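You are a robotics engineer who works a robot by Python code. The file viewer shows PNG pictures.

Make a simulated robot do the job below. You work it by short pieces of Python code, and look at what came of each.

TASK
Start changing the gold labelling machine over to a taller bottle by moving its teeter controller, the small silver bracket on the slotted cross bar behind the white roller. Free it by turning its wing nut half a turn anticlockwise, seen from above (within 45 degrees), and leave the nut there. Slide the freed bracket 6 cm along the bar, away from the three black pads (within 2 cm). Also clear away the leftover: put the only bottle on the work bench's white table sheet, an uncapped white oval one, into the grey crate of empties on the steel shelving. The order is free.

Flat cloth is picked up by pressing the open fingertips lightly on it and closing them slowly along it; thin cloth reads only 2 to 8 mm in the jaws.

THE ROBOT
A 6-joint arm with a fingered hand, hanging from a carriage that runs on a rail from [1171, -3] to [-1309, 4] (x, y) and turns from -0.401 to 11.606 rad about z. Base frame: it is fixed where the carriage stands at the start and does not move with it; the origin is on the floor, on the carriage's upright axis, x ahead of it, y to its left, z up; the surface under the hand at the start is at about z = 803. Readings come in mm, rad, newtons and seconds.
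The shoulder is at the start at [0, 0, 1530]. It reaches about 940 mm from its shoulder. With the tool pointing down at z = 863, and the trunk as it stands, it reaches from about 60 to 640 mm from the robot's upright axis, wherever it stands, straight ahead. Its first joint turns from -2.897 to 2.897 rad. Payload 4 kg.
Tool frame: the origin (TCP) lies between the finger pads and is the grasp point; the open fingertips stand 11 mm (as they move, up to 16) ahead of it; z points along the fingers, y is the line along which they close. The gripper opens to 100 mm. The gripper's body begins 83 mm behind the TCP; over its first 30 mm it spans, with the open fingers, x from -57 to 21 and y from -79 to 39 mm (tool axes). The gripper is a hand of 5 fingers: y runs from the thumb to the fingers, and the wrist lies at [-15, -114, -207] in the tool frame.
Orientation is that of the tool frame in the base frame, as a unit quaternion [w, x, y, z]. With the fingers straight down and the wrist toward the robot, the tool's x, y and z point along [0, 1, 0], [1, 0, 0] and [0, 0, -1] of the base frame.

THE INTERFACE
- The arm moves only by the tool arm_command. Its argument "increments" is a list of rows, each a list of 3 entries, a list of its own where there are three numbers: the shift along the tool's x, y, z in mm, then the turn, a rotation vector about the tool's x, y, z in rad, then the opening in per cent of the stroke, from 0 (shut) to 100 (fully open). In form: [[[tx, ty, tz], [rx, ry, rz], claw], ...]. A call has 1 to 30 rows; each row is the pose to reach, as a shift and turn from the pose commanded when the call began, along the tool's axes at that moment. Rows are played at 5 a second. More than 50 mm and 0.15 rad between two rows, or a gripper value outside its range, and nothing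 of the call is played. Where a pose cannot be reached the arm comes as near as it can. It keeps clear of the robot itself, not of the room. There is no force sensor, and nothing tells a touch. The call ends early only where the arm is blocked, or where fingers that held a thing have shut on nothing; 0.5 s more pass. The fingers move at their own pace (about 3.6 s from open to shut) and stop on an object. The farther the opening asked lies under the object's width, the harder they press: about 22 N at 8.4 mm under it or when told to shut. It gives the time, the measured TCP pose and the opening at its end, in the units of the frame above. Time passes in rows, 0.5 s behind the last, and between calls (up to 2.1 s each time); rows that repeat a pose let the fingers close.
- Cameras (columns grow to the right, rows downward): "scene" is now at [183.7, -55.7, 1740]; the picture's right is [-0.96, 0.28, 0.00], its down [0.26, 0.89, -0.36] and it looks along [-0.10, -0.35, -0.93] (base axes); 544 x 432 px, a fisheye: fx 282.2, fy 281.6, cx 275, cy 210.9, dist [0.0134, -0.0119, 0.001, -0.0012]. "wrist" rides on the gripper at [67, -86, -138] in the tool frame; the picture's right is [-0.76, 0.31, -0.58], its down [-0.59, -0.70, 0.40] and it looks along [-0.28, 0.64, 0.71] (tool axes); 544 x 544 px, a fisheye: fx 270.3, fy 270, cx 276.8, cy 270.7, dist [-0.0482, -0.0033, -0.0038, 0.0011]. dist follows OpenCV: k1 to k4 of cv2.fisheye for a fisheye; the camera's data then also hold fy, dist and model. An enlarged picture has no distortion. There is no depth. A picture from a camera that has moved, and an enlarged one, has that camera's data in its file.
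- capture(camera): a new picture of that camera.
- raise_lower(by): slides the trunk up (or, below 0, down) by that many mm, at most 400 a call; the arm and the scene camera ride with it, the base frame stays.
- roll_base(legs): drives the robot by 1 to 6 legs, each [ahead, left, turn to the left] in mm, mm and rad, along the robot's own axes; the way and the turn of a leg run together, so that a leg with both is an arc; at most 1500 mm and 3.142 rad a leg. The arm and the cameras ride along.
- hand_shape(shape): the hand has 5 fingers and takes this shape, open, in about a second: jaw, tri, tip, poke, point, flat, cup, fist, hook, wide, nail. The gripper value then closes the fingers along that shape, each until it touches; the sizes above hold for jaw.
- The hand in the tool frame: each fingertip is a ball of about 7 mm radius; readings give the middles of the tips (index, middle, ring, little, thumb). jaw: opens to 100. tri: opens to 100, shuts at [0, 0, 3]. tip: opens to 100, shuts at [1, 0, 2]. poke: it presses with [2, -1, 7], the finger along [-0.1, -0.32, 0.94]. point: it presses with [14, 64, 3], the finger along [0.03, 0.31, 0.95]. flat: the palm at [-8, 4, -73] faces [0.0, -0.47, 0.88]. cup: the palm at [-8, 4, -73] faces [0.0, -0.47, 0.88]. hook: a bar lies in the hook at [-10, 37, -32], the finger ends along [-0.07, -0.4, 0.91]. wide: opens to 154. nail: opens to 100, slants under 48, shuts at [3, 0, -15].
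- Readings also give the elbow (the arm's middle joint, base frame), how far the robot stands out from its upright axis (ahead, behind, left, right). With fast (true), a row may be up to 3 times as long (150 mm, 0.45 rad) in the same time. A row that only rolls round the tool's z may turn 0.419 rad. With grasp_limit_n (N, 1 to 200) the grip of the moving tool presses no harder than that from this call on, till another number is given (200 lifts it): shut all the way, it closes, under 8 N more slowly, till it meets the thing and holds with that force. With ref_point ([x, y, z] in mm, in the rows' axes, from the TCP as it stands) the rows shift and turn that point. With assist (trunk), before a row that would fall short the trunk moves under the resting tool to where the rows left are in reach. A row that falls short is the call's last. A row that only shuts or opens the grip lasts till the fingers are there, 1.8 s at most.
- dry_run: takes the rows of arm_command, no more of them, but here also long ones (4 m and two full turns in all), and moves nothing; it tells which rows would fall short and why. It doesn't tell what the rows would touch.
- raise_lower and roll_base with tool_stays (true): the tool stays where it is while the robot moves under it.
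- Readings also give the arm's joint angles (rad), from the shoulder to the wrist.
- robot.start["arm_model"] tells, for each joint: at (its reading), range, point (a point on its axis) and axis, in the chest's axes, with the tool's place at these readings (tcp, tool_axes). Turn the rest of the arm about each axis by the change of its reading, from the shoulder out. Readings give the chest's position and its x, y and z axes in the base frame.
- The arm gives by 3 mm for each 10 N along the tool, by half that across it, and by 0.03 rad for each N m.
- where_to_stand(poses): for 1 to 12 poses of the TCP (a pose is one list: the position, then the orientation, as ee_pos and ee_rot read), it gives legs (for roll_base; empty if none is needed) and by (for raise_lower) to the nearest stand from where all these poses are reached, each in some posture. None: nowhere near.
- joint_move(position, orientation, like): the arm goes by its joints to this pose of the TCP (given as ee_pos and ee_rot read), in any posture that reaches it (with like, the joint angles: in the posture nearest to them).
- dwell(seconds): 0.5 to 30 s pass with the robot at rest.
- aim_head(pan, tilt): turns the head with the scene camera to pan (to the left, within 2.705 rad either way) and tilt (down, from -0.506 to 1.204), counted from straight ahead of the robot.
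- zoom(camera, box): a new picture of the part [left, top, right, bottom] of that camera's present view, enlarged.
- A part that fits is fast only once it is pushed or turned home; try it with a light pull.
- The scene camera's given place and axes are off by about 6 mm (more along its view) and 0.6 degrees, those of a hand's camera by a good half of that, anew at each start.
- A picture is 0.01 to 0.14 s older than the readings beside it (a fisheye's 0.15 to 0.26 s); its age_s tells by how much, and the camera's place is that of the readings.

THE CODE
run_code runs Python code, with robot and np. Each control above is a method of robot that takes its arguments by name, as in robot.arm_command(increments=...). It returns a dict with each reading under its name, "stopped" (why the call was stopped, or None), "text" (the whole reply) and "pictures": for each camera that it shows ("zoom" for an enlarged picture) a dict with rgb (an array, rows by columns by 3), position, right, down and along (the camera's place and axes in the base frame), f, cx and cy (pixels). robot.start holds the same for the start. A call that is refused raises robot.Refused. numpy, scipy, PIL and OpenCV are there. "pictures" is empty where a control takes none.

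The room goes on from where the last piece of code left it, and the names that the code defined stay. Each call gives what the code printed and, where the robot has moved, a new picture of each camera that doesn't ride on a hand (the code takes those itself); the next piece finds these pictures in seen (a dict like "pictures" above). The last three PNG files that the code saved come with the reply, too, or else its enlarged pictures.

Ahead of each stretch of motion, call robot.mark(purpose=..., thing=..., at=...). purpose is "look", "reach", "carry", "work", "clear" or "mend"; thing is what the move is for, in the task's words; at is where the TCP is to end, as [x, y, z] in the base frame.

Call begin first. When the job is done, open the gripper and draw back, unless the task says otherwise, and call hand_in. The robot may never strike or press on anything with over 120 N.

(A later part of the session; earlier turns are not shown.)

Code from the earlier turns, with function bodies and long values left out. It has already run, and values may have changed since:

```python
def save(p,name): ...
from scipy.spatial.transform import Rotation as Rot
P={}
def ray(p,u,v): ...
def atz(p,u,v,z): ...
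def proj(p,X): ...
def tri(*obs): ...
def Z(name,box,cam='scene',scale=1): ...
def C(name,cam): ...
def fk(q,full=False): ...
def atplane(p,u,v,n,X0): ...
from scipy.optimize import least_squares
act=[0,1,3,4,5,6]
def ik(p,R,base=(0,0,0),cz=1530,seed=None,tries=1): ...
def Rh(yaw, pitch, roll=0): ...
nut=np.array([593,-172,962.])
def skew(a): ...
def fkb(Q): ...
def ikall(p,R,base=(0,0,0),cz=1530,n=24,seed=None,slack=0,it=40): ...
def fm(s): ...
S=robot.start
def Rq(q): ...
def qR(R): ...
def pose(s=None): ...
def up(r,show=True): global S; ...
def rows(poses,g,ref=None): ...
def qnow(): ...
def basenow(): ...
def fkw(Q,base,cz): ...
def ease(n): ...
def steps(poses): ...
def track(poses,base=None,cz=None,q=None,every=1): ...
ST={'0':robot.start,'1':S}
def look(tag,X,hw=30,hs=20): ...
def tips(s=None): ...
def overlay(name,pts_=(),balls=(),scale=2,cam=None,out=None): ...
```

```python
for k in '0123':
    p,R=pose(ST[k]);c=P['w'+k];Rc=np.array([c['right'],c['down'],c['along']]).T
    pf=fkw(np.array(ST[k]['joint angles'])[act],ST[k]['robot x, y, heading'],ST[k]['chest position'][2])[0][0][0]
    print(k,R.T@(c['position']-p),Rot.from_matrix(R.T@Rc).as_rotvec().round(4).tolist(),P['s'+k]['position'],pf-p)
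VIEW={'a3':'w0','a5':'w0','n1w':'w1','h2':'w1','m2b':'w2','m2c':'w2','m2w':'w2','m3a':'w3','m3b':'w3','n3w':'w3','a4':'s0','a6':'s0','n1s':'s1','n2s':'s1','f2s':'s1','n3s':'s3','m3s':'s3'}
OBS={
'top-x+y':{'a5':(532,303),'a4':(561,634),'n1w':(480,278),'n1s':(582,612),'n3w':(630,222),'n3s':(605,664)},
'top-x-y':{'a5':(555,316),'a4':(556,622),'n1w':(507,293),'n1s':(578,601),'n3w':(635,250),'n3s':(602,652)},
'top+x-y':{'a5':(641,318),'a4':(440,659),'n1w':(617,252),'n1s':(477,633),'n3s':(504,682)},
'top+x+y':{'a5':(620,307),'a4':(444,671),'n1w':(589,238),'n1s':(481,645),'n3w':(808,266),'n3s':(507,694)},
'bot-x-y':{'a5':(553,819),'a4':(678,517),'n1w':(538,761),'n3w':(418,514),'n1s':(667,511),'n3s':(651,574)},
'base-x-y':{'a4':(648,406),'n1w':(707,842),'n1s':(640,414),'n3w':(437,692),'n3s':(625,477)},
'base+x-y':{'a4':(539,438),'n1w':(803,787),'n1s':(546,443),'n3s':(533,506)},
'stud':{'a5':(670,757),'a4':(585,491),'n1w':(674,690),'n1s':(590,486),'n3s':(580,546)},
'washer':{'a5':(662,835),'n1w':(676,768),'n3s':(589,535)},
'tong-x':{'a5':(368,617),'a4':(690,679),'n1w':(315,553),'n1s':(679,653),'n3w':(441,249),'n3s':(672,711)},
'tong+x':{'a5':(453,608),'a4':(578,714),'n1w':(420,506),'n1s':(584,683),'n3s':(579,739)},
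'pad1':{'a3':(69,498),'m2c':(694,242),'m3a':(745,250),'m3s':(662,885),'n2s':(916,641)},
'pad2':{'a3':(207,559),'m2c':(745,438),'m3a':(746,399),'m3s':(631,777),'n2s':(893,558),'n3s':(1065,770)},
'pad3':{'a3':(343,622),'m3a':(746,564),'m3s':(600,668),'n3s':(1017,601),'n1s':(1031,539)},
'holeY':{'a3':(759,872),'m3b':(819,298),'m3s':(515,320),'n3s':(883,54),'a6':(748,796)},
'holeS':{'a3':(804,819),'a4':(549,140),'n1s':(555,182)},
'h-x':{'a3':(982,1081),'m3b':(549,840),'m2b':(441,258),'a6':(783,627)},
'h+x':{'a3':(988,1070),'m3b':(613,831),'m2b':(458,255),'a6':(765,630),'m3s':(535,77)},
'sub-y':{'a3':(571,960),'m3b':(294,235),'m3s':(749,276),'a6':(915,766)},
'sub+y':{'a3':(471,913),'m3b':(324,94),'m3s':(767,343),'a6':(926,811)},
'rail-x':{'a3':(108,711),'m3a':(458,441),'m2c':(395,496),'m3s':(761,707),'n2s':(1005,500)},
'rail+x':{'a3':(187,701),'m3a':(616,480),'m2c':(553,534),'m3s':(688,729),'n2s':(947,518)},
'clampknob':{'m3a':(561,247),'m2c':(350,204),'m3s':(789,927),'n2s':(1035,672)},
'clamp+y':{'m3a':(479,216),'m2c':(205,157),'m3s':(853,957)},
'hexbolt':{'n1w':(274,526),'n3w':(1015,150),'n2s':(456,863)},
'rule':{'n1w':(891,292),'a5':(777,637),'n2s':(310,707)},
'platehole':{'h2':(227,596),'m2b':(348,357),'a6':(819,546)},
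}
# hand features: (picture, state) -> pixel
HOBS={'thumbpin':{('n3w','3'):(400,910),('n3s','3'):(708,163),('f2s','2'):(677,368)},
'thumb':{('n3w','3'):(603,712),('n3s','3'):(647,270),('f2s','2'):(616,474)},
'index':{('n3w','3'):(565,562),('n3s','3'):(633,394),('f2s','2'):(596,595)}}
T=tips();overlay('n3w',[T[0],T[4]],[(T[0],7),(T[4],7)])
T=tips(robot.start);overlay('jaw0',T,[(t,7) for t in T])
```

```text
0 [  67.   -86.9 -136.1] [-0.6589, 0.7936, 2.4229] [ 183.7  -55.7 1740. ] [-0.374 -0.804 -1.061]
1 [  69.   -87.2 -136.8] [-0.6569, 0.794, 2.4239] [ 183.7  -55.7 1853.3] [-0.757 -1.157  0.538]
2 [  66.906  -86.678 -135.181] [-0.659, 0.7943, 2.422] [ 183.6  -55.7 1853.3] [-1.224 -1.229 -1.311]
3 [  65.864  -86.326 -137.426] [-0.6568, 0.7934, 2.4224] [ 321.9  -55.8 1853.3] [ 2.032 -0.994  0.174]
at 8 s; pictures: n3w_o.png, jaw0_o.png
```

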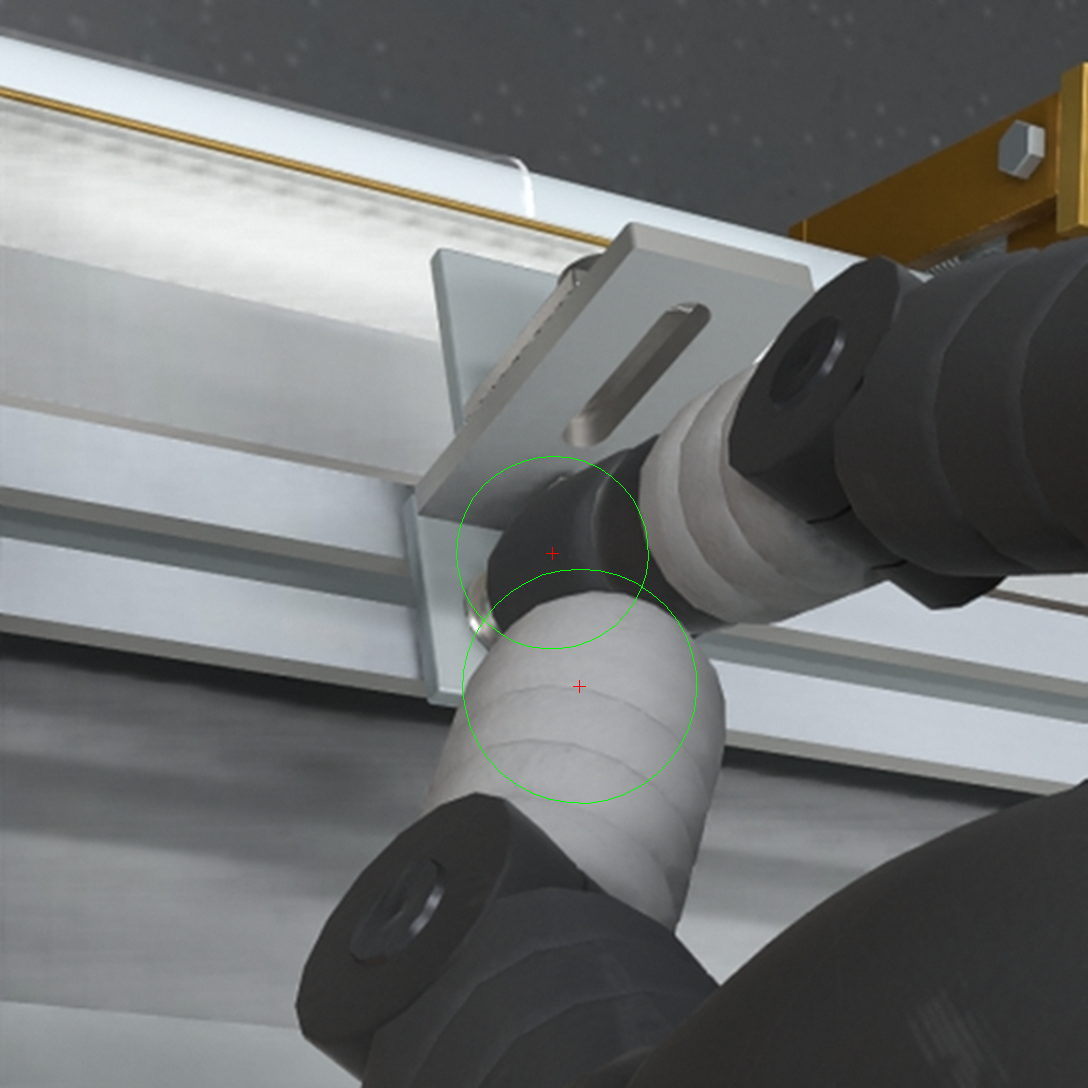

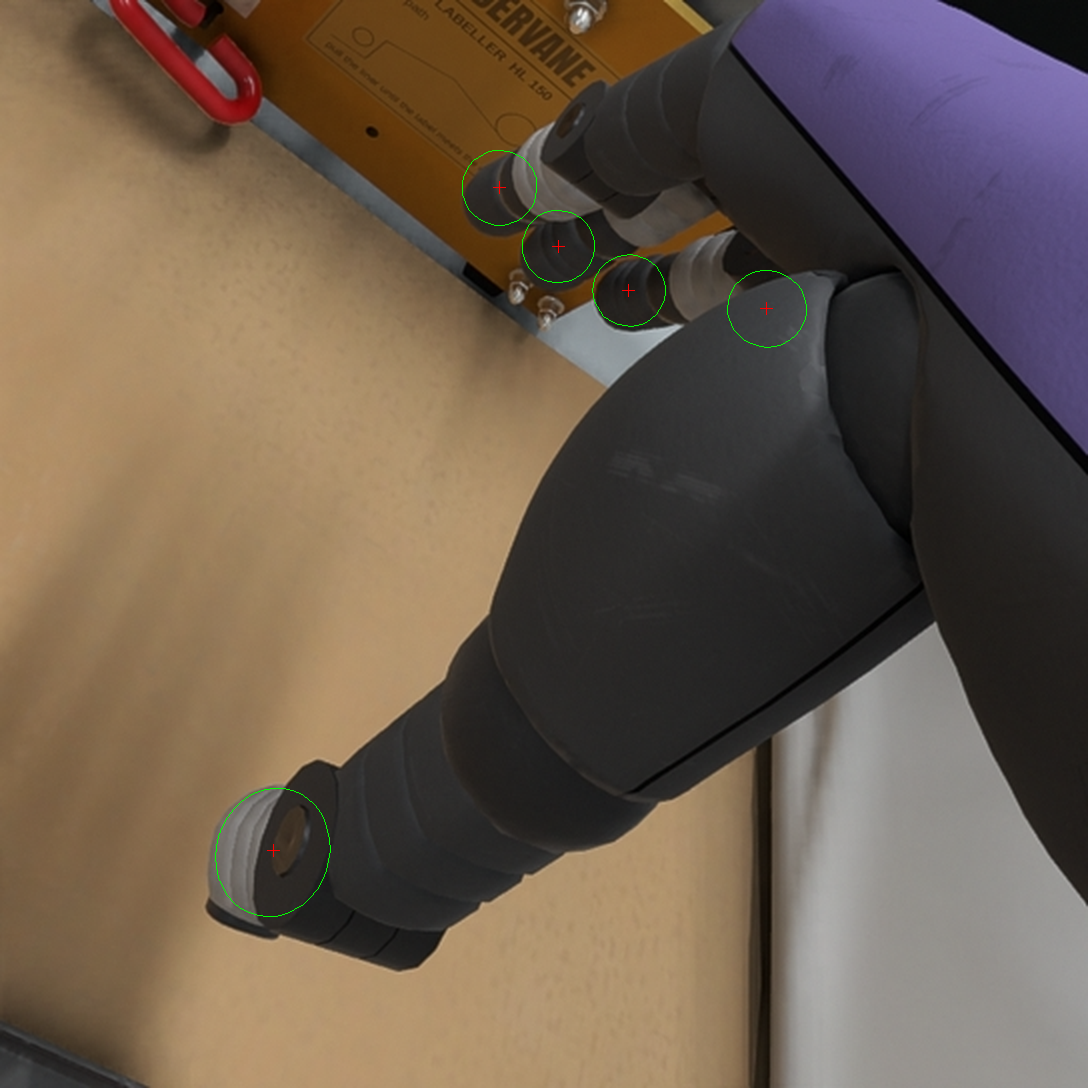

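```python
mW=np.array([67.1,-86.4,-137.5]);RmW=Rot.from_rotvec([-0.6579,0.7938,2.4228]).as_matrix()
def camR(c): return Rot.from_matrix(np.array([c['right'],c['down'],c['along']]).T).as_matrix()
def handpose(c):
    R=camR(c)@RmW.T;return c['position']-R@mW,R
def corr(c,e):
    Rc=camR(c);R2=Rc@Rot.from_rotvec(e[3:6]).as_matrix();d=dict(c);d['position']=c['position']+Rc@e[:3];d['right'],d['down'],d['along']=R2.T;return d
names=list(OBS);hn=list(HOBS);views=sorted(set(VIEW.values()))
X0=np.array([tri(*[(P[k],v[0]/2,v[1]/2) for k,v in OBS[n].items()])[0] for n in names])
H0=np.array([[30,10,-30],[18.2,29.9,-25.1],[14,62,-3.6]])
JOBS=[([6,56,0],(499,201)),([-11,57,4],(555,255)),([-28,58,0],(628,296)),([0,-58,3],(266,852))]
def unpack(x):
    E={'w':x[:6],'s':x[6:12]};V={v:x[12+6*i:18+6*i] for i,v in enumerate(views)};k=12+6*len(views)
    return E,V,x[k:k+3*len(names)].reshape(-1,3),x[k+3*len(names):].reshape(-1,3)
def resid(x,verbose=False):
    E,V,X,H=unpack(x);cs={k:corr(P[k],E[v[0]]+V[v]) for k,v in VIEW.items()};r=[]
    for n,Xn in zip(names,X):
        for k,uv in OBS[n].items():
            e=proj(cs[k],Xn)*2+.5-uv;r+=list(e/1.5)
            if verbose and np.abs(e).max()>3:print(n,k,e)
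    for n,h in zip(hn,H):
        for (k,st),uv in HOBS[n].items():
            p,R=handpose(P['w'+st]);e=proj(cs[k],p+R@h)*2+.5-uv;r+=list(e/(8 if k[-1]=='w' else 3))
            if verbose:print(n,k,e)
    p,R=handpose(P['w0']);c=corr(P['jaw0'],E['w'])
    for h,uv in JOBS:
        e=proj(c,p+R@h)*2+.5-uv;r+=list(e/5)
        if verbose:print('jaw',e)
    r+=list((H[1]-H0[1])/1.5)+list((H[2]-H0[2])/1.2)
    r+=list(E['w']/[2.5,2.5,4,.005,.005,.005])+list(E['s']/[5,5,8,.009,.009,.009])
    for v in views:r+=list(V[v]/[.2,.2,.2,.0004,.0004,.0004])
    return np.array(r)
x0=np.r_[np.zeros(12+6*len(views)),X0.ravel(),H0.ravel()]
sol=least_squares(resid,x0,loss='soft_l1',x_scale='jac',max_nfev=40)
E,V,X,H=unpack(sol.x);resid(sol.x,True)
print(sol.cost,len(sol.fun),len(x0));print({k:v.round(4).tolist() for k,v in E.items()});print(V);print(H)
F=dict(zip(names,X))
for n in names:print(n,F[n].round(1))
```

```text
washer a5 [5.696 0.816]
h-x a3 [-3.626 -1.572]
h-x m2b [-5.266  2.472]
h+x m2b [-4.382  2.91 ]
platehole m2b [-6.475  0.36 ]
thumbpin n3w [-4.805 -3.181]
thumbpin n3s [-0.155 -3.094]
thumbpin f2s [-3.098  1.31 ]
thumb n3w [-10.05    0.295]
thumb n3s [-0.299 -1.663]
thumb f2s [-3.374  3.549]
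index n3w [ 4.523 13.707]
index n3s [-0.268 -0.374]
index f2s [2.36 7.5 ]
jaw [ 1.243 -4.103]
jaw [-1.504 -0.752]
jaw [ 2.261 -2.942]
jaw [5.936 0.044]
79.36343389176864 334 144
{'w': [-0.1388, -1.6528, -0.6623, -0.0053, 0.0005, -0.0005], 's': [1.9791, -1.6538, 0.353, -0.0022, -0.0063, 0.0102]}
{'s0': array([ 0.026, -0.004,  0.009, -0.   ,  0.   , -0.   ]), 's1': array([ 0.014,  0.058,  0.004, -0.   ,  0.   , -0.   ]), 's3': array([-0.037, -0.056, -0.013,  0.   , -0.   ,  0.   ]), 'w0': array([-0.263, -0.396, -0.722,  0.001, -0.   , -0.   ]), 'w1': array([ 0.093,  0.137,  0.19 , -0.   ,  0.   , -0.   ]), 'w2': array([-0.056,  2.048, -0.059, -0.   ,  0.   ,  0.   ]), 'w3': array([ 0.067, -0.1  ,  0.122,  0.   ,  0.   , -0.   ])}
[[ 26.092   5.478 -28.82 ]
 [ 18.515  29.118 -25.994]
 [ 14.529  61.312  -3.742]]
top-x+y [ 588.2 -145.2  992.8]
top-x-y [ 588.5 -147.7  993.4]
top+x-y [ 608.1 -147.8  993.6]
top+x+y [ 607.8 -145.2  992.9]
bot-x-y [ 588.6 -164.2  952.1]
base-x-y [ 588.3 -183.7  959.2]
base+x-y [ 607.7 -183.8  959.6]
stud [ 597.5 -171.6  964.8]
washer [ 597.6 -174.4  957.3]
tong-x [ 588.7 -136.2  953.4]
tong+x [ 608.  -136.2  953.6]
pad1 [513.8 -67.1 933.8]
pad2 [ 514.  -101.5  947.3]
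pad3 [ 513.8 -135.8  960.7]
holeY [ 511.8 -247.2  991.4]
holeS [ 591.4 -231.2  978.5]
h-x [ 478.5 -320.6 1008.2]
h+x [ 486.5 -320.6 1008.2]
sub-y [ 436.  -240.9  982.2]
sub+y [ 436.1 -219.1  974.1]
rail-x [ 472.3 -111.6  924.5]
rail+x [ 497.6 -111.4  924.6]
clampknob [488.1 -41.8 872.9]
clamp+y [473.  -25.9 846.8]
hexbolt [769.  -39.5 819.2]
rule [ 762.1 -116.2  926.3]
platehole [ 483.9 -385.4  937. ]
at 8 s; pictures: none, as the robot has not moved
```

```python
tl=np.radians(21.5);D=np.array([[1,0,0],[0,np.cos(tl),-np.sin(tl)],[0,np.sin(tl),np.cos(tl)]]).T
O=np.array([597.8,-174.95,956.25])
def loc(X): return (np.array(X)-O)@D
def wor(l): return O+np.array(l,float)@D.T
def CC(name,kind=None):
    v=VIEW.get(name)
    if kind is None: kind=v[0] if v else ('s' if P[name]['position'][2]>1400 else 'w')
    return corr(P[name],E[kind]+(V[v] if v in V else 0))
for n in names[:11]+['holeS']:print(n,loc(F[n]).round(1))
def T2(*o): return tri(*[(CC(k),(u-.5)/2,(v-.5)/2) for k,u,v in o])
a=T2(('a5',614,694),('n1w',601,621),('n3s',582,596),('n1s',588,540));b_=T2(('a5',727,757),('n1w',734,694),('n3s',575,505),('n1s',583,446))
print(loc(a[0]),a[1],loc(b_[0]),b_[1])
d=loc(a[0])-loc(b_[0]);ang=np.degrees(np.arctan2(-d[0],d[1]));print('wing angle',ang)
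wd=np.array([-np.sin(np.radians(ang)),np.cos(np.radians(ang)),0]);wn=D@np.cross(wd,[0,0,1])
for uv in [(700,775),(725,768),(752,750),(758,730),(752,705),(738,694),(722,697),(700,725),(632,735),(610,705),(591,660),(592,628),(603,621),(622,645),(648,692)]:
    l=loc(atplane(CC('n1w'),uv[0]/2,uv[1]/2,wn,O));print(uv,round(l@wd,1),round(l[2],1))
c=CC('n1w');vn=O-c['position']
for uv in [(638,760),(703,775),(645,700),(697,712),(620,765),(732,778)]:
    print(uv,loc(atplane(c,uv[0]/2,uv[1]/2,D@((vn@D)*[1,1,0]),O)))
# finger shape in tool frame
p3,R3=handpose(P['w3'])
for nm,o in {'pip pin':(('n3w',808,362),('n3s',606,396)),'pip face top':(('n3w',875,258),('n3s',598,438)),'pip face low':(('n3w',733,468),('n3s',616,356))}.items():
    Xx,e=T2(*o);print(nm,R3.T@(Xx-p3),e)
print(p3,loc(p3+R3@H[2]))
```

```text
top-x+y [-9.6 14.3 44.9]
top-x-y [-9.3 11.7 44.5]
top+x-y [10.3 11.6 44.7]
top+x+y [10.  14.2 45. ]
bot-x-y [-9.2 11.6  0.1]
base-x-y [-9.5 -9.2 -0.4]
base+x-y [ 9.9 -9.4 -0.1]
stud [-0.3 -0.   9.2]
washer [-0.2  0.2  1.2]
tong-x [-9.1 37.1 11.6]
tong+x [10.2 37.1 11.7]
holeS [ -6.4 -60.5   0.1]
[ 1.276  9.095 12.374] [0.1, 0.4, 0.6, 0.2] [-2.724 -9.272 12.403] [0.5, 0.7, 0.8, 0.2]
wing angle -12.285402494631635
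(700, 775) -3.3 1.8
(725, 768) -7.0 4.1
(752, 750) -10.9 7.7
(758, 730) -11.8 10.1
(752, 705) -11.0 12.3
(738, 694) -9.1 12.6
(722, 697) -6.8 11.3
(700, 725) -3.5 7.1
(632, 735) 6.5 1.8
(610, 705) 9.6 3.6
(591, 660) 12.1 7.2
(592, 628) 11.8 10.6
(603, 621) 10.1 12.0
(622, 645) 7.5 10.7
(648, 692) 3.9 7.3
(638, 760) [-2.179  3.516  1.224]
(703, 775) [ 1.42  -2.292  0.82 ]
(645, 700) [-1.66   2.679  7.618]
(697, 712) [ 1.185 -1.912  7.332]
(620, 765) [-3.19   5.148  0.368]
(732, 778) [ 3.046 -4.915  1.032]
pip pin [ 20.996  48.627 -41.074] [0.2, 0.2]
pip face top [ 22.069  54.771 -45.46 ] [0.8, 0.8]
pip face low [ 20.03   42.982 -35.825] [0.4, 0.4]
[ 545.465 -246.459 1048.193] [-34.804 -39.718  63.225]
at 8 s; pictures: none, as the robot has not moved
```

```python
tipT=np.array([14.4,61.5,-3.7])
def HP():
    return handpose(robot.capture(camera='wrist')['pictures']['wrist'])
def tiploc():
    p,R=HP();return loc(p+R@tipT)
def tipmove(L,g=100,ref=None):
    ref=ref or HP();R=ref[1]
    ps=[(wor(l)-R@tipT,R) for l in L]
    r=robot.arm_command(increments=rows(ps,g,ref));up(r,False)
    print(r['stopped'],r['time'],r['joint angles'],r['fingertips'][0],r['chest position']);return ps[-1]
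def pol(phi,r=12.5,h=9.5): return np.array([-r*np.sin(np.radians(phi)),r*np.cos(np.radians(phi)),h])
def bez(pts_,t):
    pts_=np.array(pts_,float)
    while len(pts_)>1: pts_=pts_[:-1]*(1-t)+pts_[1:]*t
    return pts_[0]
l0=tiploc();l1=pol(98,13.5,13)
robot.mark(purpose='reach',thing='wing nut of the teeter controller',at=(wor(l1)-R3@tipT).round().tolist())
L=[bez([l0,l1+[0,-8,25],l1],t) for t in ease(8)]
cmd=tipmove(L)
print(tiploc(),l1)
def look2(tag,l=(0,5,10),hw=36,hs=11):
    look(tag,wor(l),hw,hs);p,R=HP();t=p+R@tipT
    for k in 'ws': overlay('n'+tag+k,[F[n] for n in names[:11]],[(t,7)],cam=CC('n'+tag+k))
look2('4')
```

```text
None 10.0 [0.686, 0.483, 0.0, 0.838, -0.887, -1.189, -0.89] [15.0, 61.6, -3.2] [139.4, 0.3, 1643.6]
[-13.889  -2.393  12.261] [-13.369  -1.879  13.   ]
at 10 s; pictures: scene, n4s.png, n4w_o.png, n4s_o.png
```

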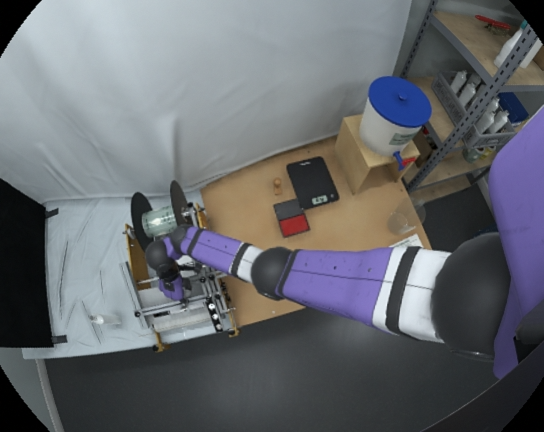

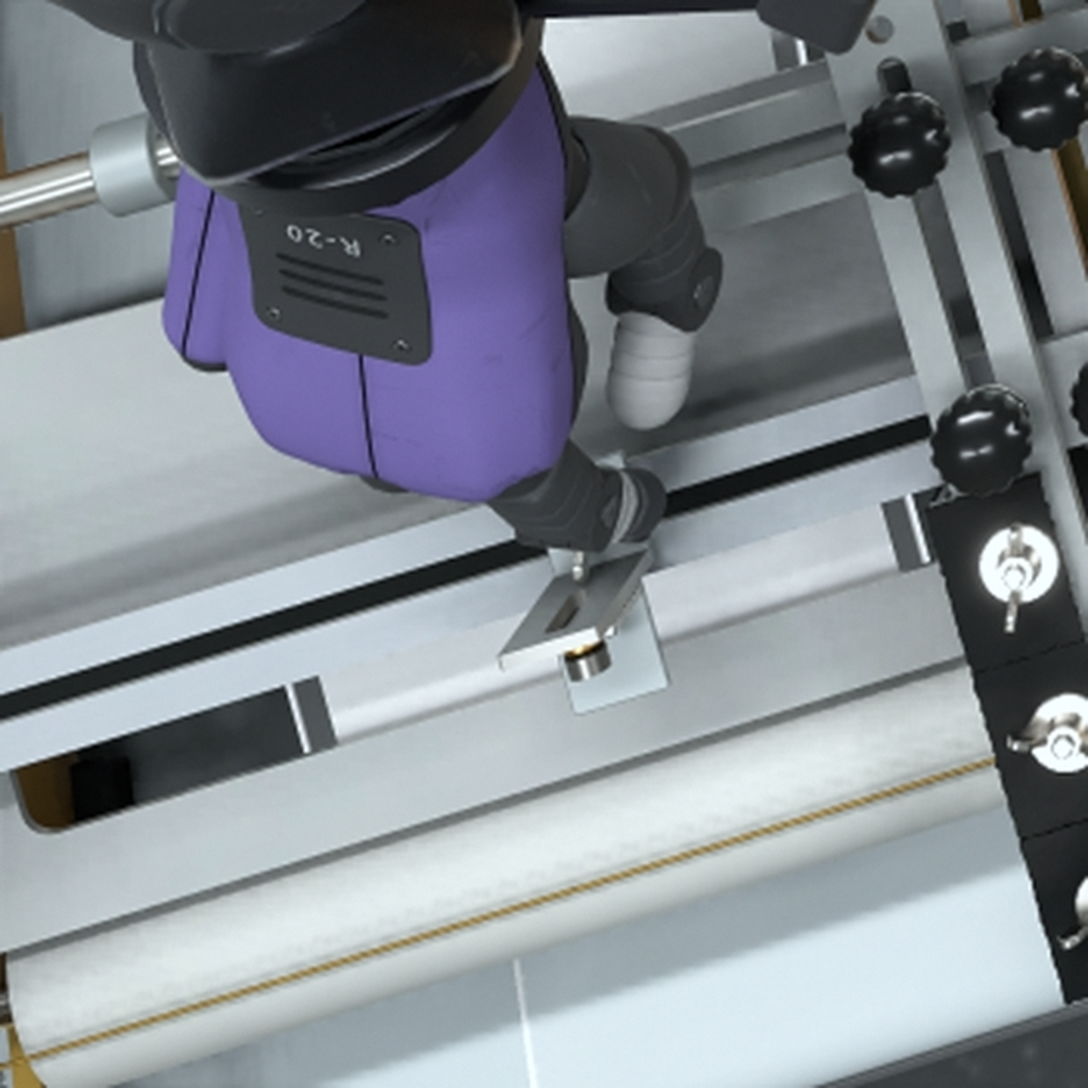

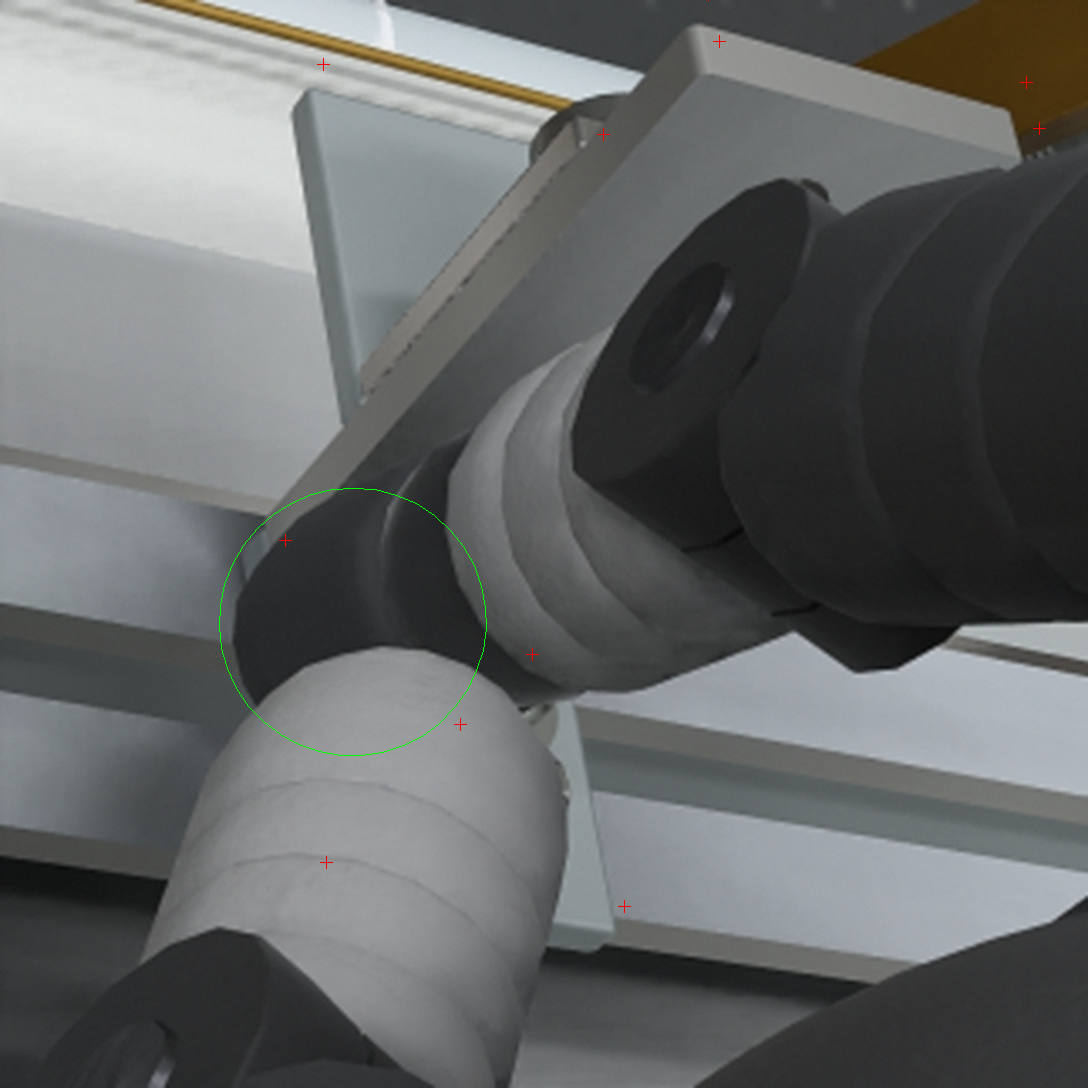

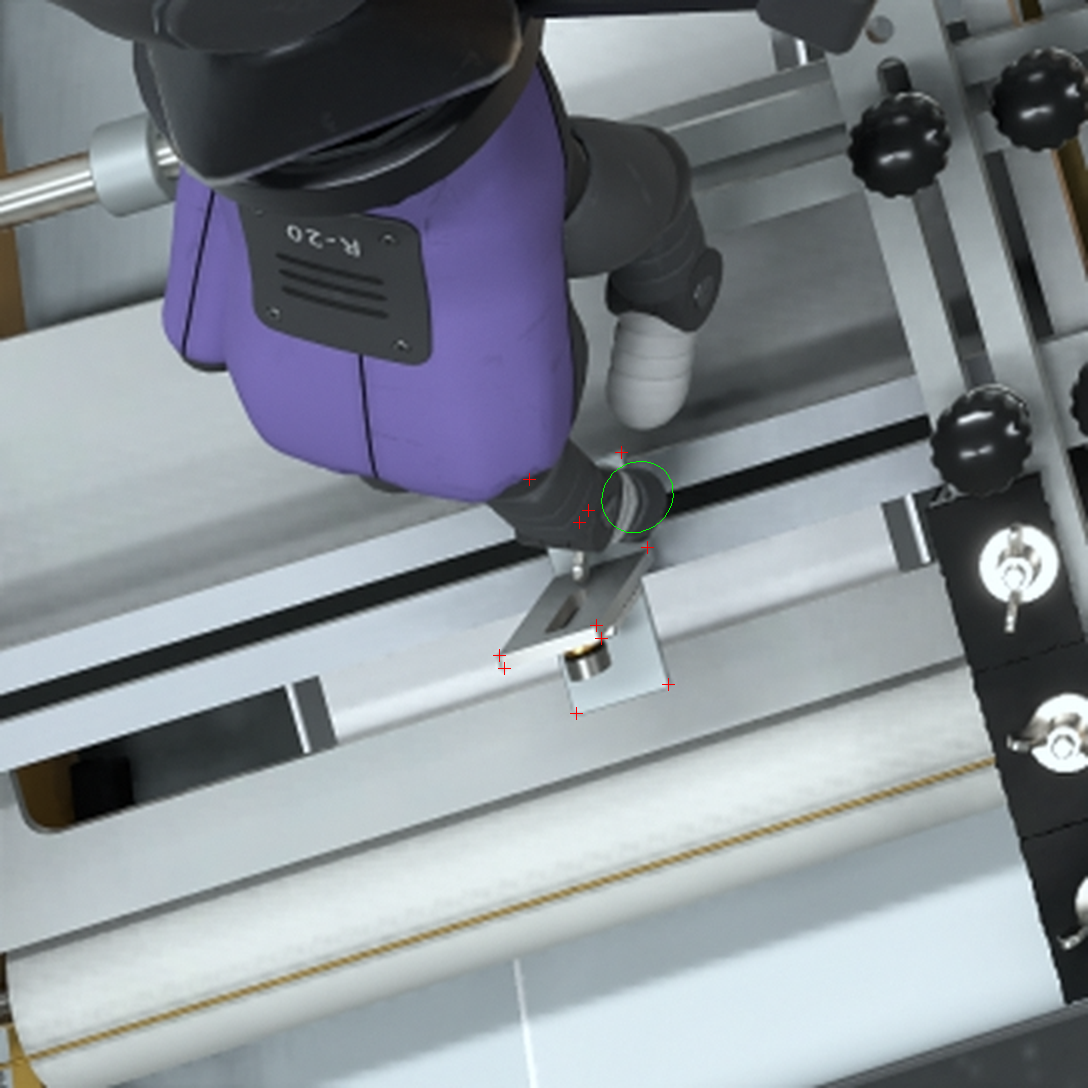

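```python
print(tiploc())
Z('m4',[110,150,330,370],'wrist');overlay('m4',list(F.values()),cam=CC('m4'))
import os
def look2(tag,l=(0,5,10),hw=42,hs=11,shift=0):
    w_=robot.capture(camera='wrist')['pictures']['wrist'];s_=robot.capture(camera='scene')['pictures']['scene']
    P['w'+tag]=w_;P['s'+tag]=s_;ST[tag]=S
    p,R=handpose(w_);t=p+R@tipT
    for k,c,cam,h in [('w',w_,'wrist',hw),('s',s_,'scene',hs)]:
        u=proj(c,wor(l));nm='n'+tag+k
        P[nm]=robot.zoom(camera=cam,box=[u[0]-h,u[1]-h,u[0]+h,u[1]+h])['pictures']['zoom']
        overlay(nm,[F[n]+[shift,0,0] for n in names[:11]],[(t,7)],cam=CC(nm))
look2('5')
```

```text
[-13.889  -2.393  12.261]
at 10 s; pictures: m4_o.png, n5w_o.png, n5s_o.png
```

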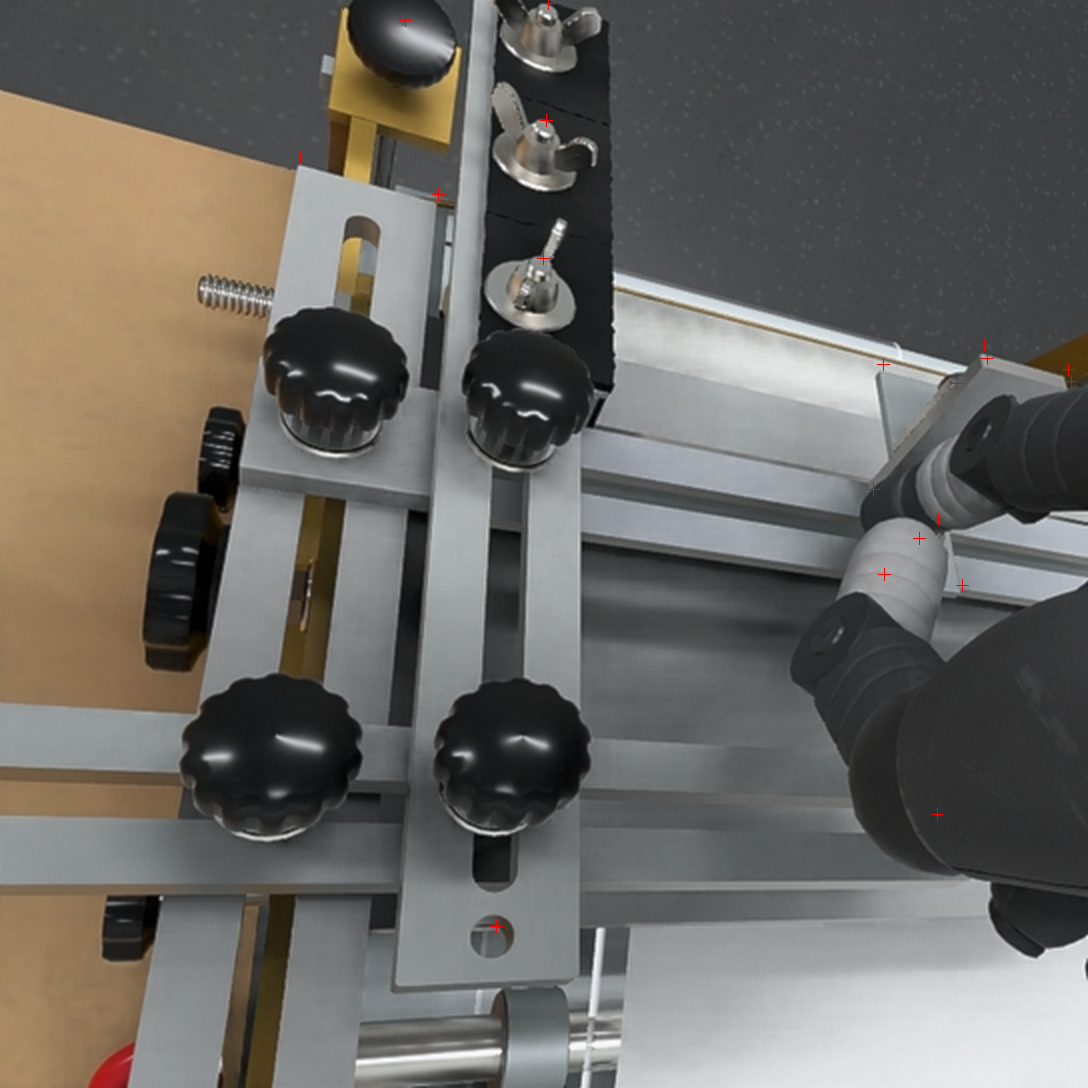

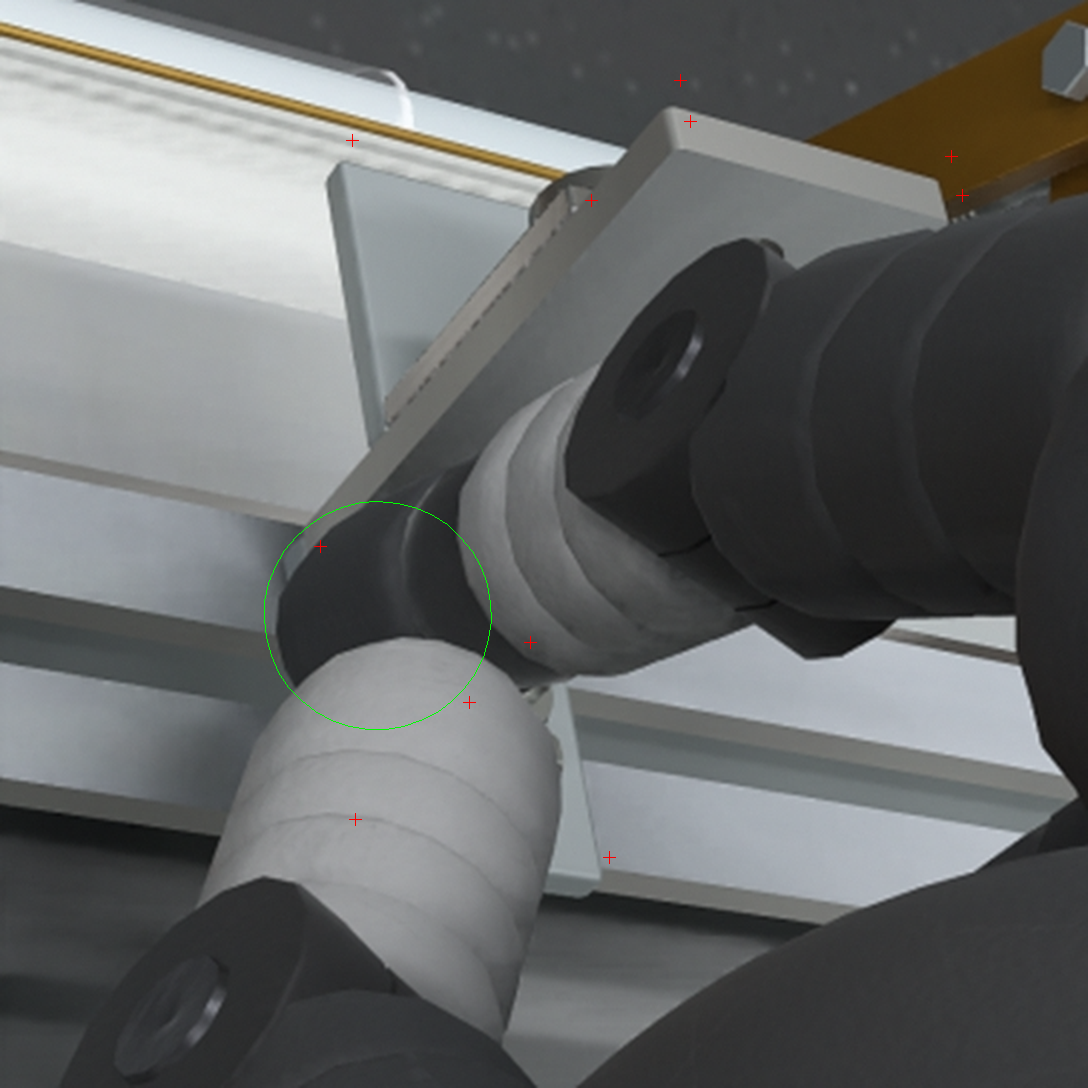

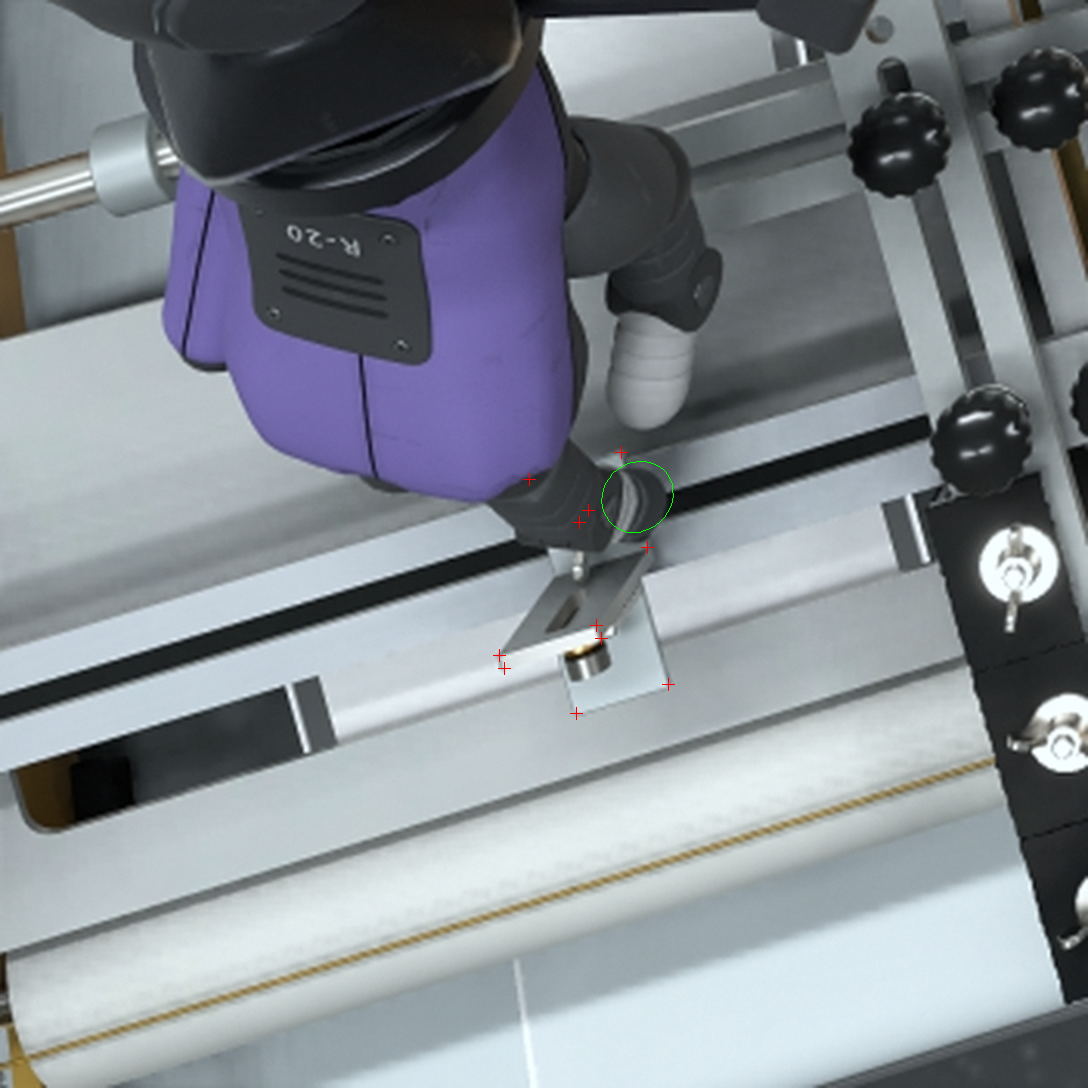

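```python
VIEW.update({'m4':'w5','n5w':'w5','n5s':'s3'})
for n,k,uv in [('top-x+y','n5w',(669,106)),('top-x-y','n5w',(678,147)),('top+x+y','n5w',(938,181)),('top+x-y','n5w',(949,222)),('tong-x','n5w',(342,162)),('base+x-y','n5w',(601,879)),
 ('pad1','m4',(547,16)),('pad2','m4',(544,130)),('pad3','m4',(541,268)),('holeY','m4',(492,937)),('rail-x','m4',(299,166)),('rail+x','m4',(436,204)),('clampknob','m4',(403,27))]:
    OBS[n][k]=uv
HOBS['thumbpin'][('n5s','5')]=(704,291);HOBS['thumb'][('n5s','5')]=(646,393);HOBS['index'][('n5s','5')]=(632,504)
views=sorted(set(VIEW.values()))
def resid(x,verbose=False):
    E,V,X,H=unpack(x);cs={k:corr(P[k],E[v[0]]+V[v]) for k,v in VIEW.items()};r=[]
    for n,Xn in zip(names,X):
        for k,uv in OBS[n].items():
            e=proj(cs[k],Xn)*2+.5-uv;r+=list(e/1.5)
            if verbose and np.abs(e).max()>3:print(n,k,e)
    hp={st:handpose(corr(P['w'+st],V['w'+st])) for st in '235'}
    for n,h in zip(hn,H):
        for (k,st),uv in HOBS[n].items():
            p,R=hp[st];e=proj(cs[k],p+R@h)*2+.5-uv;r+=list(e/(8 if k[-1]=='w' else 3))
            if verbose:print(n,k,e)
    p,R=handpose(P['w0']);c=corr(P['jaw0'],E['w'])
    for h,uv in JOBS:
        e=proj(c,p+R@h)*2+.5-uv;r+=list(e/5)
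    r+=list((H[1]-H0[1])/1.5)+list((H[2]-H0[2])/1.2)
    r+=list(E['w']/[2.5,2.5,4,.005,.005,.005])+list(E['s']/[5,5,8,.009,.009,.009])
    for v in views:r+=list(V[v]/([1,1,1,.001,.001,.001] if v[0]=='w' else [.3,.3,.3,.0004,.0004,.0004]))
    return np.array(r)
x0=np.r_[E['w'],E['s'],np.zeros(6*len(views)),X.ravel(),H.ravel()]
sol=least_squares(resid,x0,loss='soft_l1',x_scale='jac',max_nfev=25)
E,V,X,H=unpack(sol.x);resid(sol.x,True)
print(sol.cost);print({k:v.round(4).tolist() for k,v in E.items()});print(V);print(H)
Fo=F;F=dict(zip(names,X));dO=np.mean([F[n]-Fo[n] for n in names[:11]],0);O=O+dO;print(dO,O)
for n in names[:11]:print(n,loc(F[n]).round(1))
p5,R5=handpose(corr(P['w5'],V['w5']));print('tip',loc(p5+R5@H[2]),loc(p5+R5@[15,61.6,-3.2]),'ee',loc(tips()[0]))
```

```text
washer a5 [5.786 0.98 ]
pad1 m4 [-0.64  -3.567]
h-x a3 [-3.293 -1.015]
thumbpin n3w [-3.82  -2.539]
thumbpin n3s [-2.412  2.084]
thumbpin f2s [-3.097 -4.115]
thumbpin n5s [ 3.556 -0.076]
thumb n3w [-6.19  -3.061]
thumb n3s [-2.496  2.776]
thumb f2s [-3.892 -3.094]
thumb n5s [ 3.962 -1.03 ]
index n3w [ 8.234 11.199]
index n3s [-1.822  2.134]
index f2s [ 1.955 -0.871]
index n5s [4.994 0.84 ]
62.51806130872763
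{'w': [0.2759, -1.6166, -0.4788, -0.0042, -0.0005, -0.0012], 's': [1.8347, -3.2827, 1.286, -0.0034, -0.0074, 0.0076]}
{'s0': array([ 0.038, -0.018,  0.01 , -0.   ,  0.   ,  0.   ]), 's1': array([ 0.02 , -0.037,  0.011,  0.   ,  0.   , -0.   ]), 's3': array([-0.052,  0.045, -0.02 , -0.   , -0.   ,  0.   ]), 'w0': array([-0.432, -0.735, -0.385,  0.001,  0.   , -0.   ]), 'w1': array([ 0.219,  0.181,  0.802, -0.   , -0.   , -0.   ]), 'w2': array([-0.83 ,  2.106, -0.323, -0.001,  0.   ,  0.008]), 'w3': array([-0.067,  0.039,  0.289, -0.   ,  0.   , -0.001]), 'w5': array([ 0.535, -1.217, -0.245,  0.001, -0.   ,  0.   ])}
[[ 25.166   7.113 -27.091]
 [ 17.989  30.255 -25.516]
 [ 14.262  61.941  -3.803]]
[ 0.179  0.164 -0.236] [ 597.979 -174.786  956.014]
top-x+y [-9.6 14.3 44.9]
top-x-y [-9.3 11.7 44.5]
top+x-y [10.2 11.5 44.7]
top+x+y [ 9.9 14.2 45. ]
bot-x-y [-9.2 11.6  0.1]
base-x-y [-9.4 -9.2 -0.4]
base+x-y [10.  -9.4 -0.2]
stud [-0.3 -0.   9.2]
washer [-0.2  0.2  1.2]
tong-x [-9.2 37.1 11.6]
tong+x [10.1 37.1 11.7]
tip [-13.549  -1.33   13.515] [-14.435  -1.247  13.032] ee [-13.539  -1.333  13.469]
at 10 s; pictures: none, as the robot has not moved
```

```python
tipT=H[2].copy();Rt=R5.copy();lc=np.array([-13.5,-1.3,13.4])
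def tipgo(L,g=100):
    global lc
    inc=[[(Rt.T@D@(np.array(l)-lc)).tolist(),[0,0,0],g] for l in L]
    r=robot.arm_command(increments=inc);up(r,False);lc=np.array(L[-1])
    print(r['stopped'],r['time'],r['joint angles'],r['fingertips'][0],'cmd',lc,'ee',loc(tips()[0]),'cam',tiploc())
robot.mark(purpose='work',thing='wing nut of the teeter controller',at=(wor(pol(283))-Rt@tipT).round().tolist())
L=[pol(104,13,11.5),pol(112,12.6,10),pol(120,12.4,9.5)]+[pol(a,12.4,9.5) for a in np.arange(128,217,8)]
tipgo(L);look2('6')
```

```text
None 13.5 [0.672, 0.571, 0.0, 0.688, -0.806, -1.161, -0.991] [18.1, 57.3, -1.7] cmd [  7.289 -10.032   9.5  ] ee [ -7.581 -12.317   7.927] cam [ -2.218 -10.576   9.243]
at 13 s; pictures: scene, n6w_o.png, n6s_o.png
```

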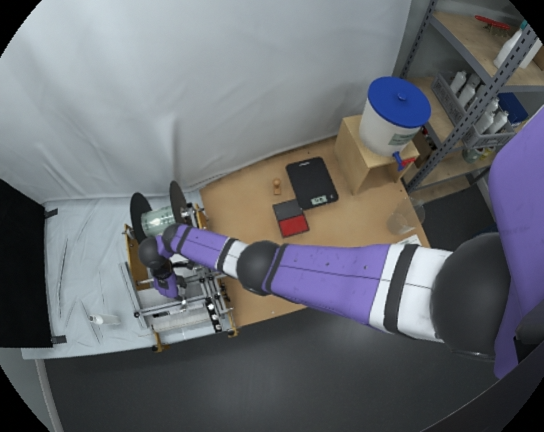

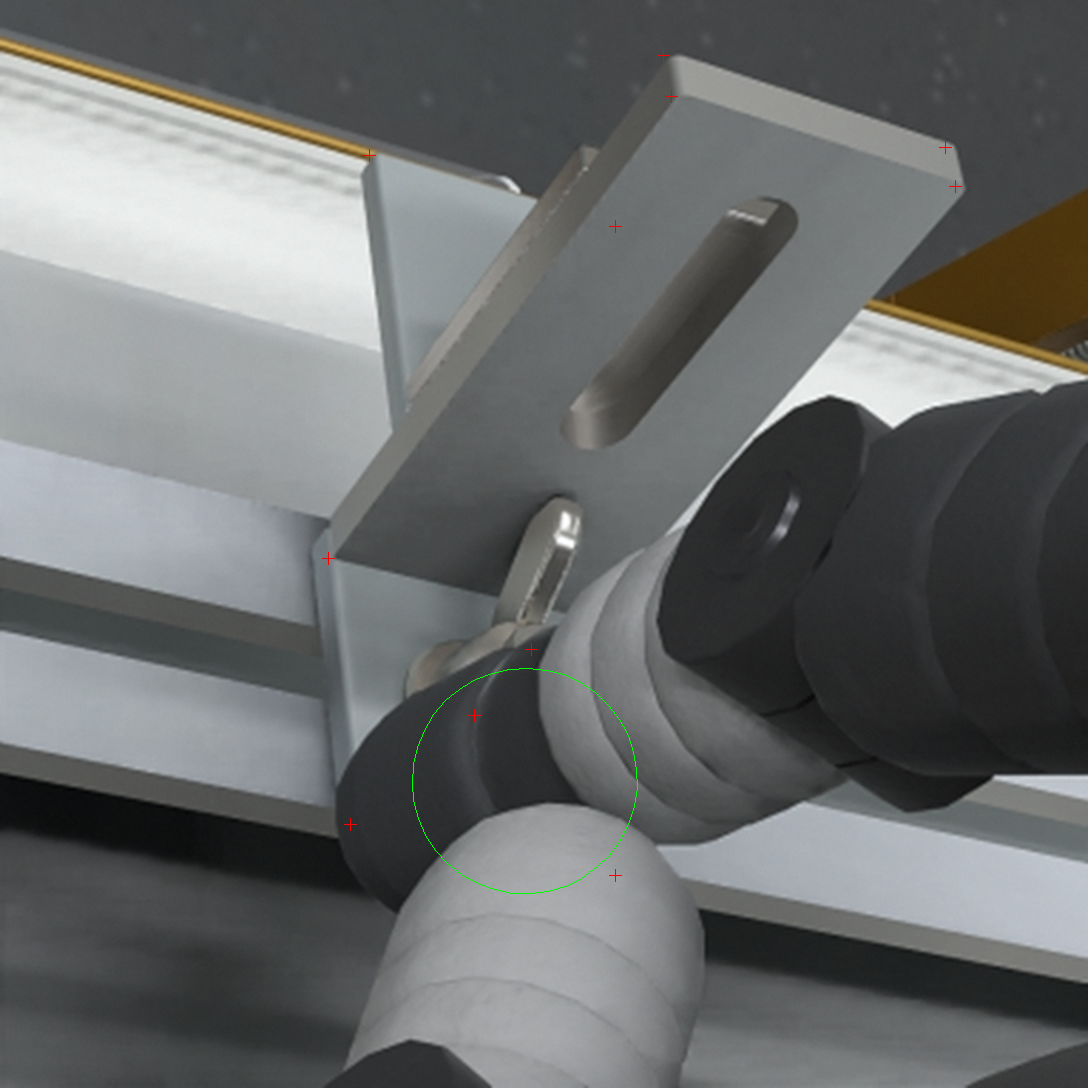

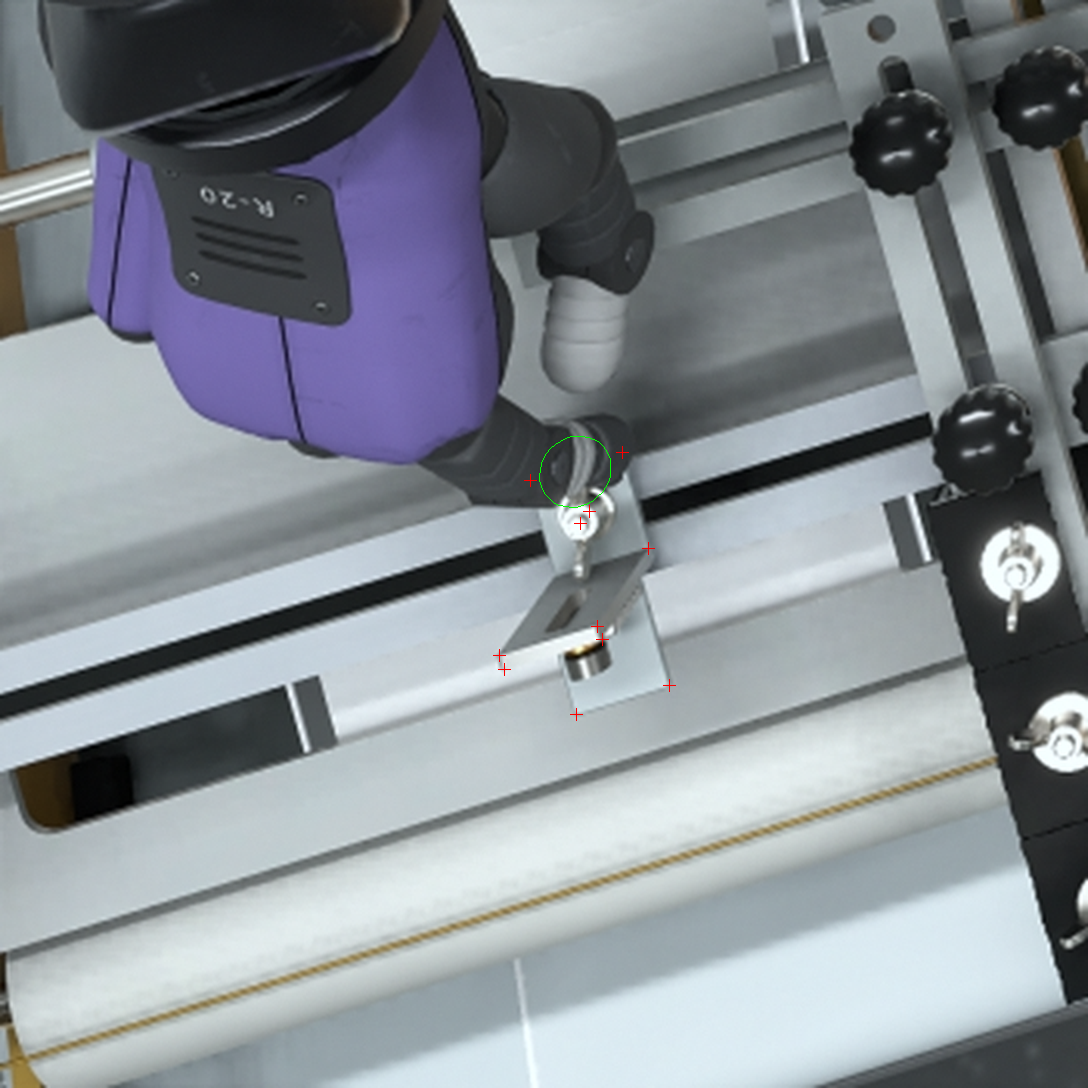

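```python
def defl():
    pc=wor(lc)-Rt@tipT;p,R=HP();pe,Re=pose()
    print('TCP give (deck frame)',((p+pe)/2-pc)@D,'rot give',Rot.from_matrix(R@Rt.T).as_rotvec()@D,Rot.from_matrix(Re@Rt.T).as_rotvec()@D,'tool',Rot.from_matrix(Rt.T@R).as_rotvec(),'finger give',(R@(np.array(S['fingertips'][0])-[15,61.6,-3.2]))@D)
defl();print(S['text'])
def wingang(name,u,v,h=12.3):
    l=loc(atplane(CC(name),(u-.5)/2,(v-.5)/2,D[:,2],wor([0,0,h])));return l,np.degrees(np.arctan2(-l[0],l[1]))
print(wingang('n6w',568,515),wingang('n6s',580,572),wingang('n5s',579,572),wingang('n3s',582,596))
```

```text
TCP give (deck frame) [-7.539 -0.745 -0.492] rot give [0.006 0.005 0.028] [0.005 0.005 0.03 ] tool [ 0.001  0.006 -0.029] finger give [-4.902 -2.34  -0.919]
time: 13.5
ee_pos: [579.9, -239.4, 986.9]
ee_rot: [-0.03, 0.245, 0.953, -0.176]
finger_gap: 93.2
shape: point
fingertips: [[18.1, 57.3, -1.7], [-10.1, -18.6, -45.6], [-22.8, -22.1, -49.8], [-33.0, -18.4, -54.3], [18.2, 29.9, -25.1]]
joint angles: [0.672, 0.571, 0.0, 0.688, -0.806, -1.161, -0.991]
elbow: [319.9, -144.1, 1349.4]
joints allow a turn about the tool's z of: [2.269, -0.175]
trunk travel left (down, up): [-596.0, 4.0]
robot x, y, heading: [140.1, -0.7, -0.001]
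stands out: [518.0, 101.0, 99.0, 338.0]
chest position: [137.8, -0.5, 1643.9]
chest axes: [[1.0, -0.001, -0.0019], [0.001, 1.0, -0.0004], [0.0019, 0.0004, 1.0]]
head pan, tilt: [-1.855, 1.201]
(array([ 1.946,  9.102, 12.3  ]), np.float64(-12.065361796345009)) (array([ 1.477,  8.87 , 12.3  ]), np.float64(-9.455421916570591)) (array([ 1.687,  8.792, 12.3  ]), np.float64(-10.86295285991998)) (array([ 1.48 ,  8.634, 12.3  ]), np.float64(-9.724063152162882))
at 13 s; pictures: none, as the robot has not moved
```

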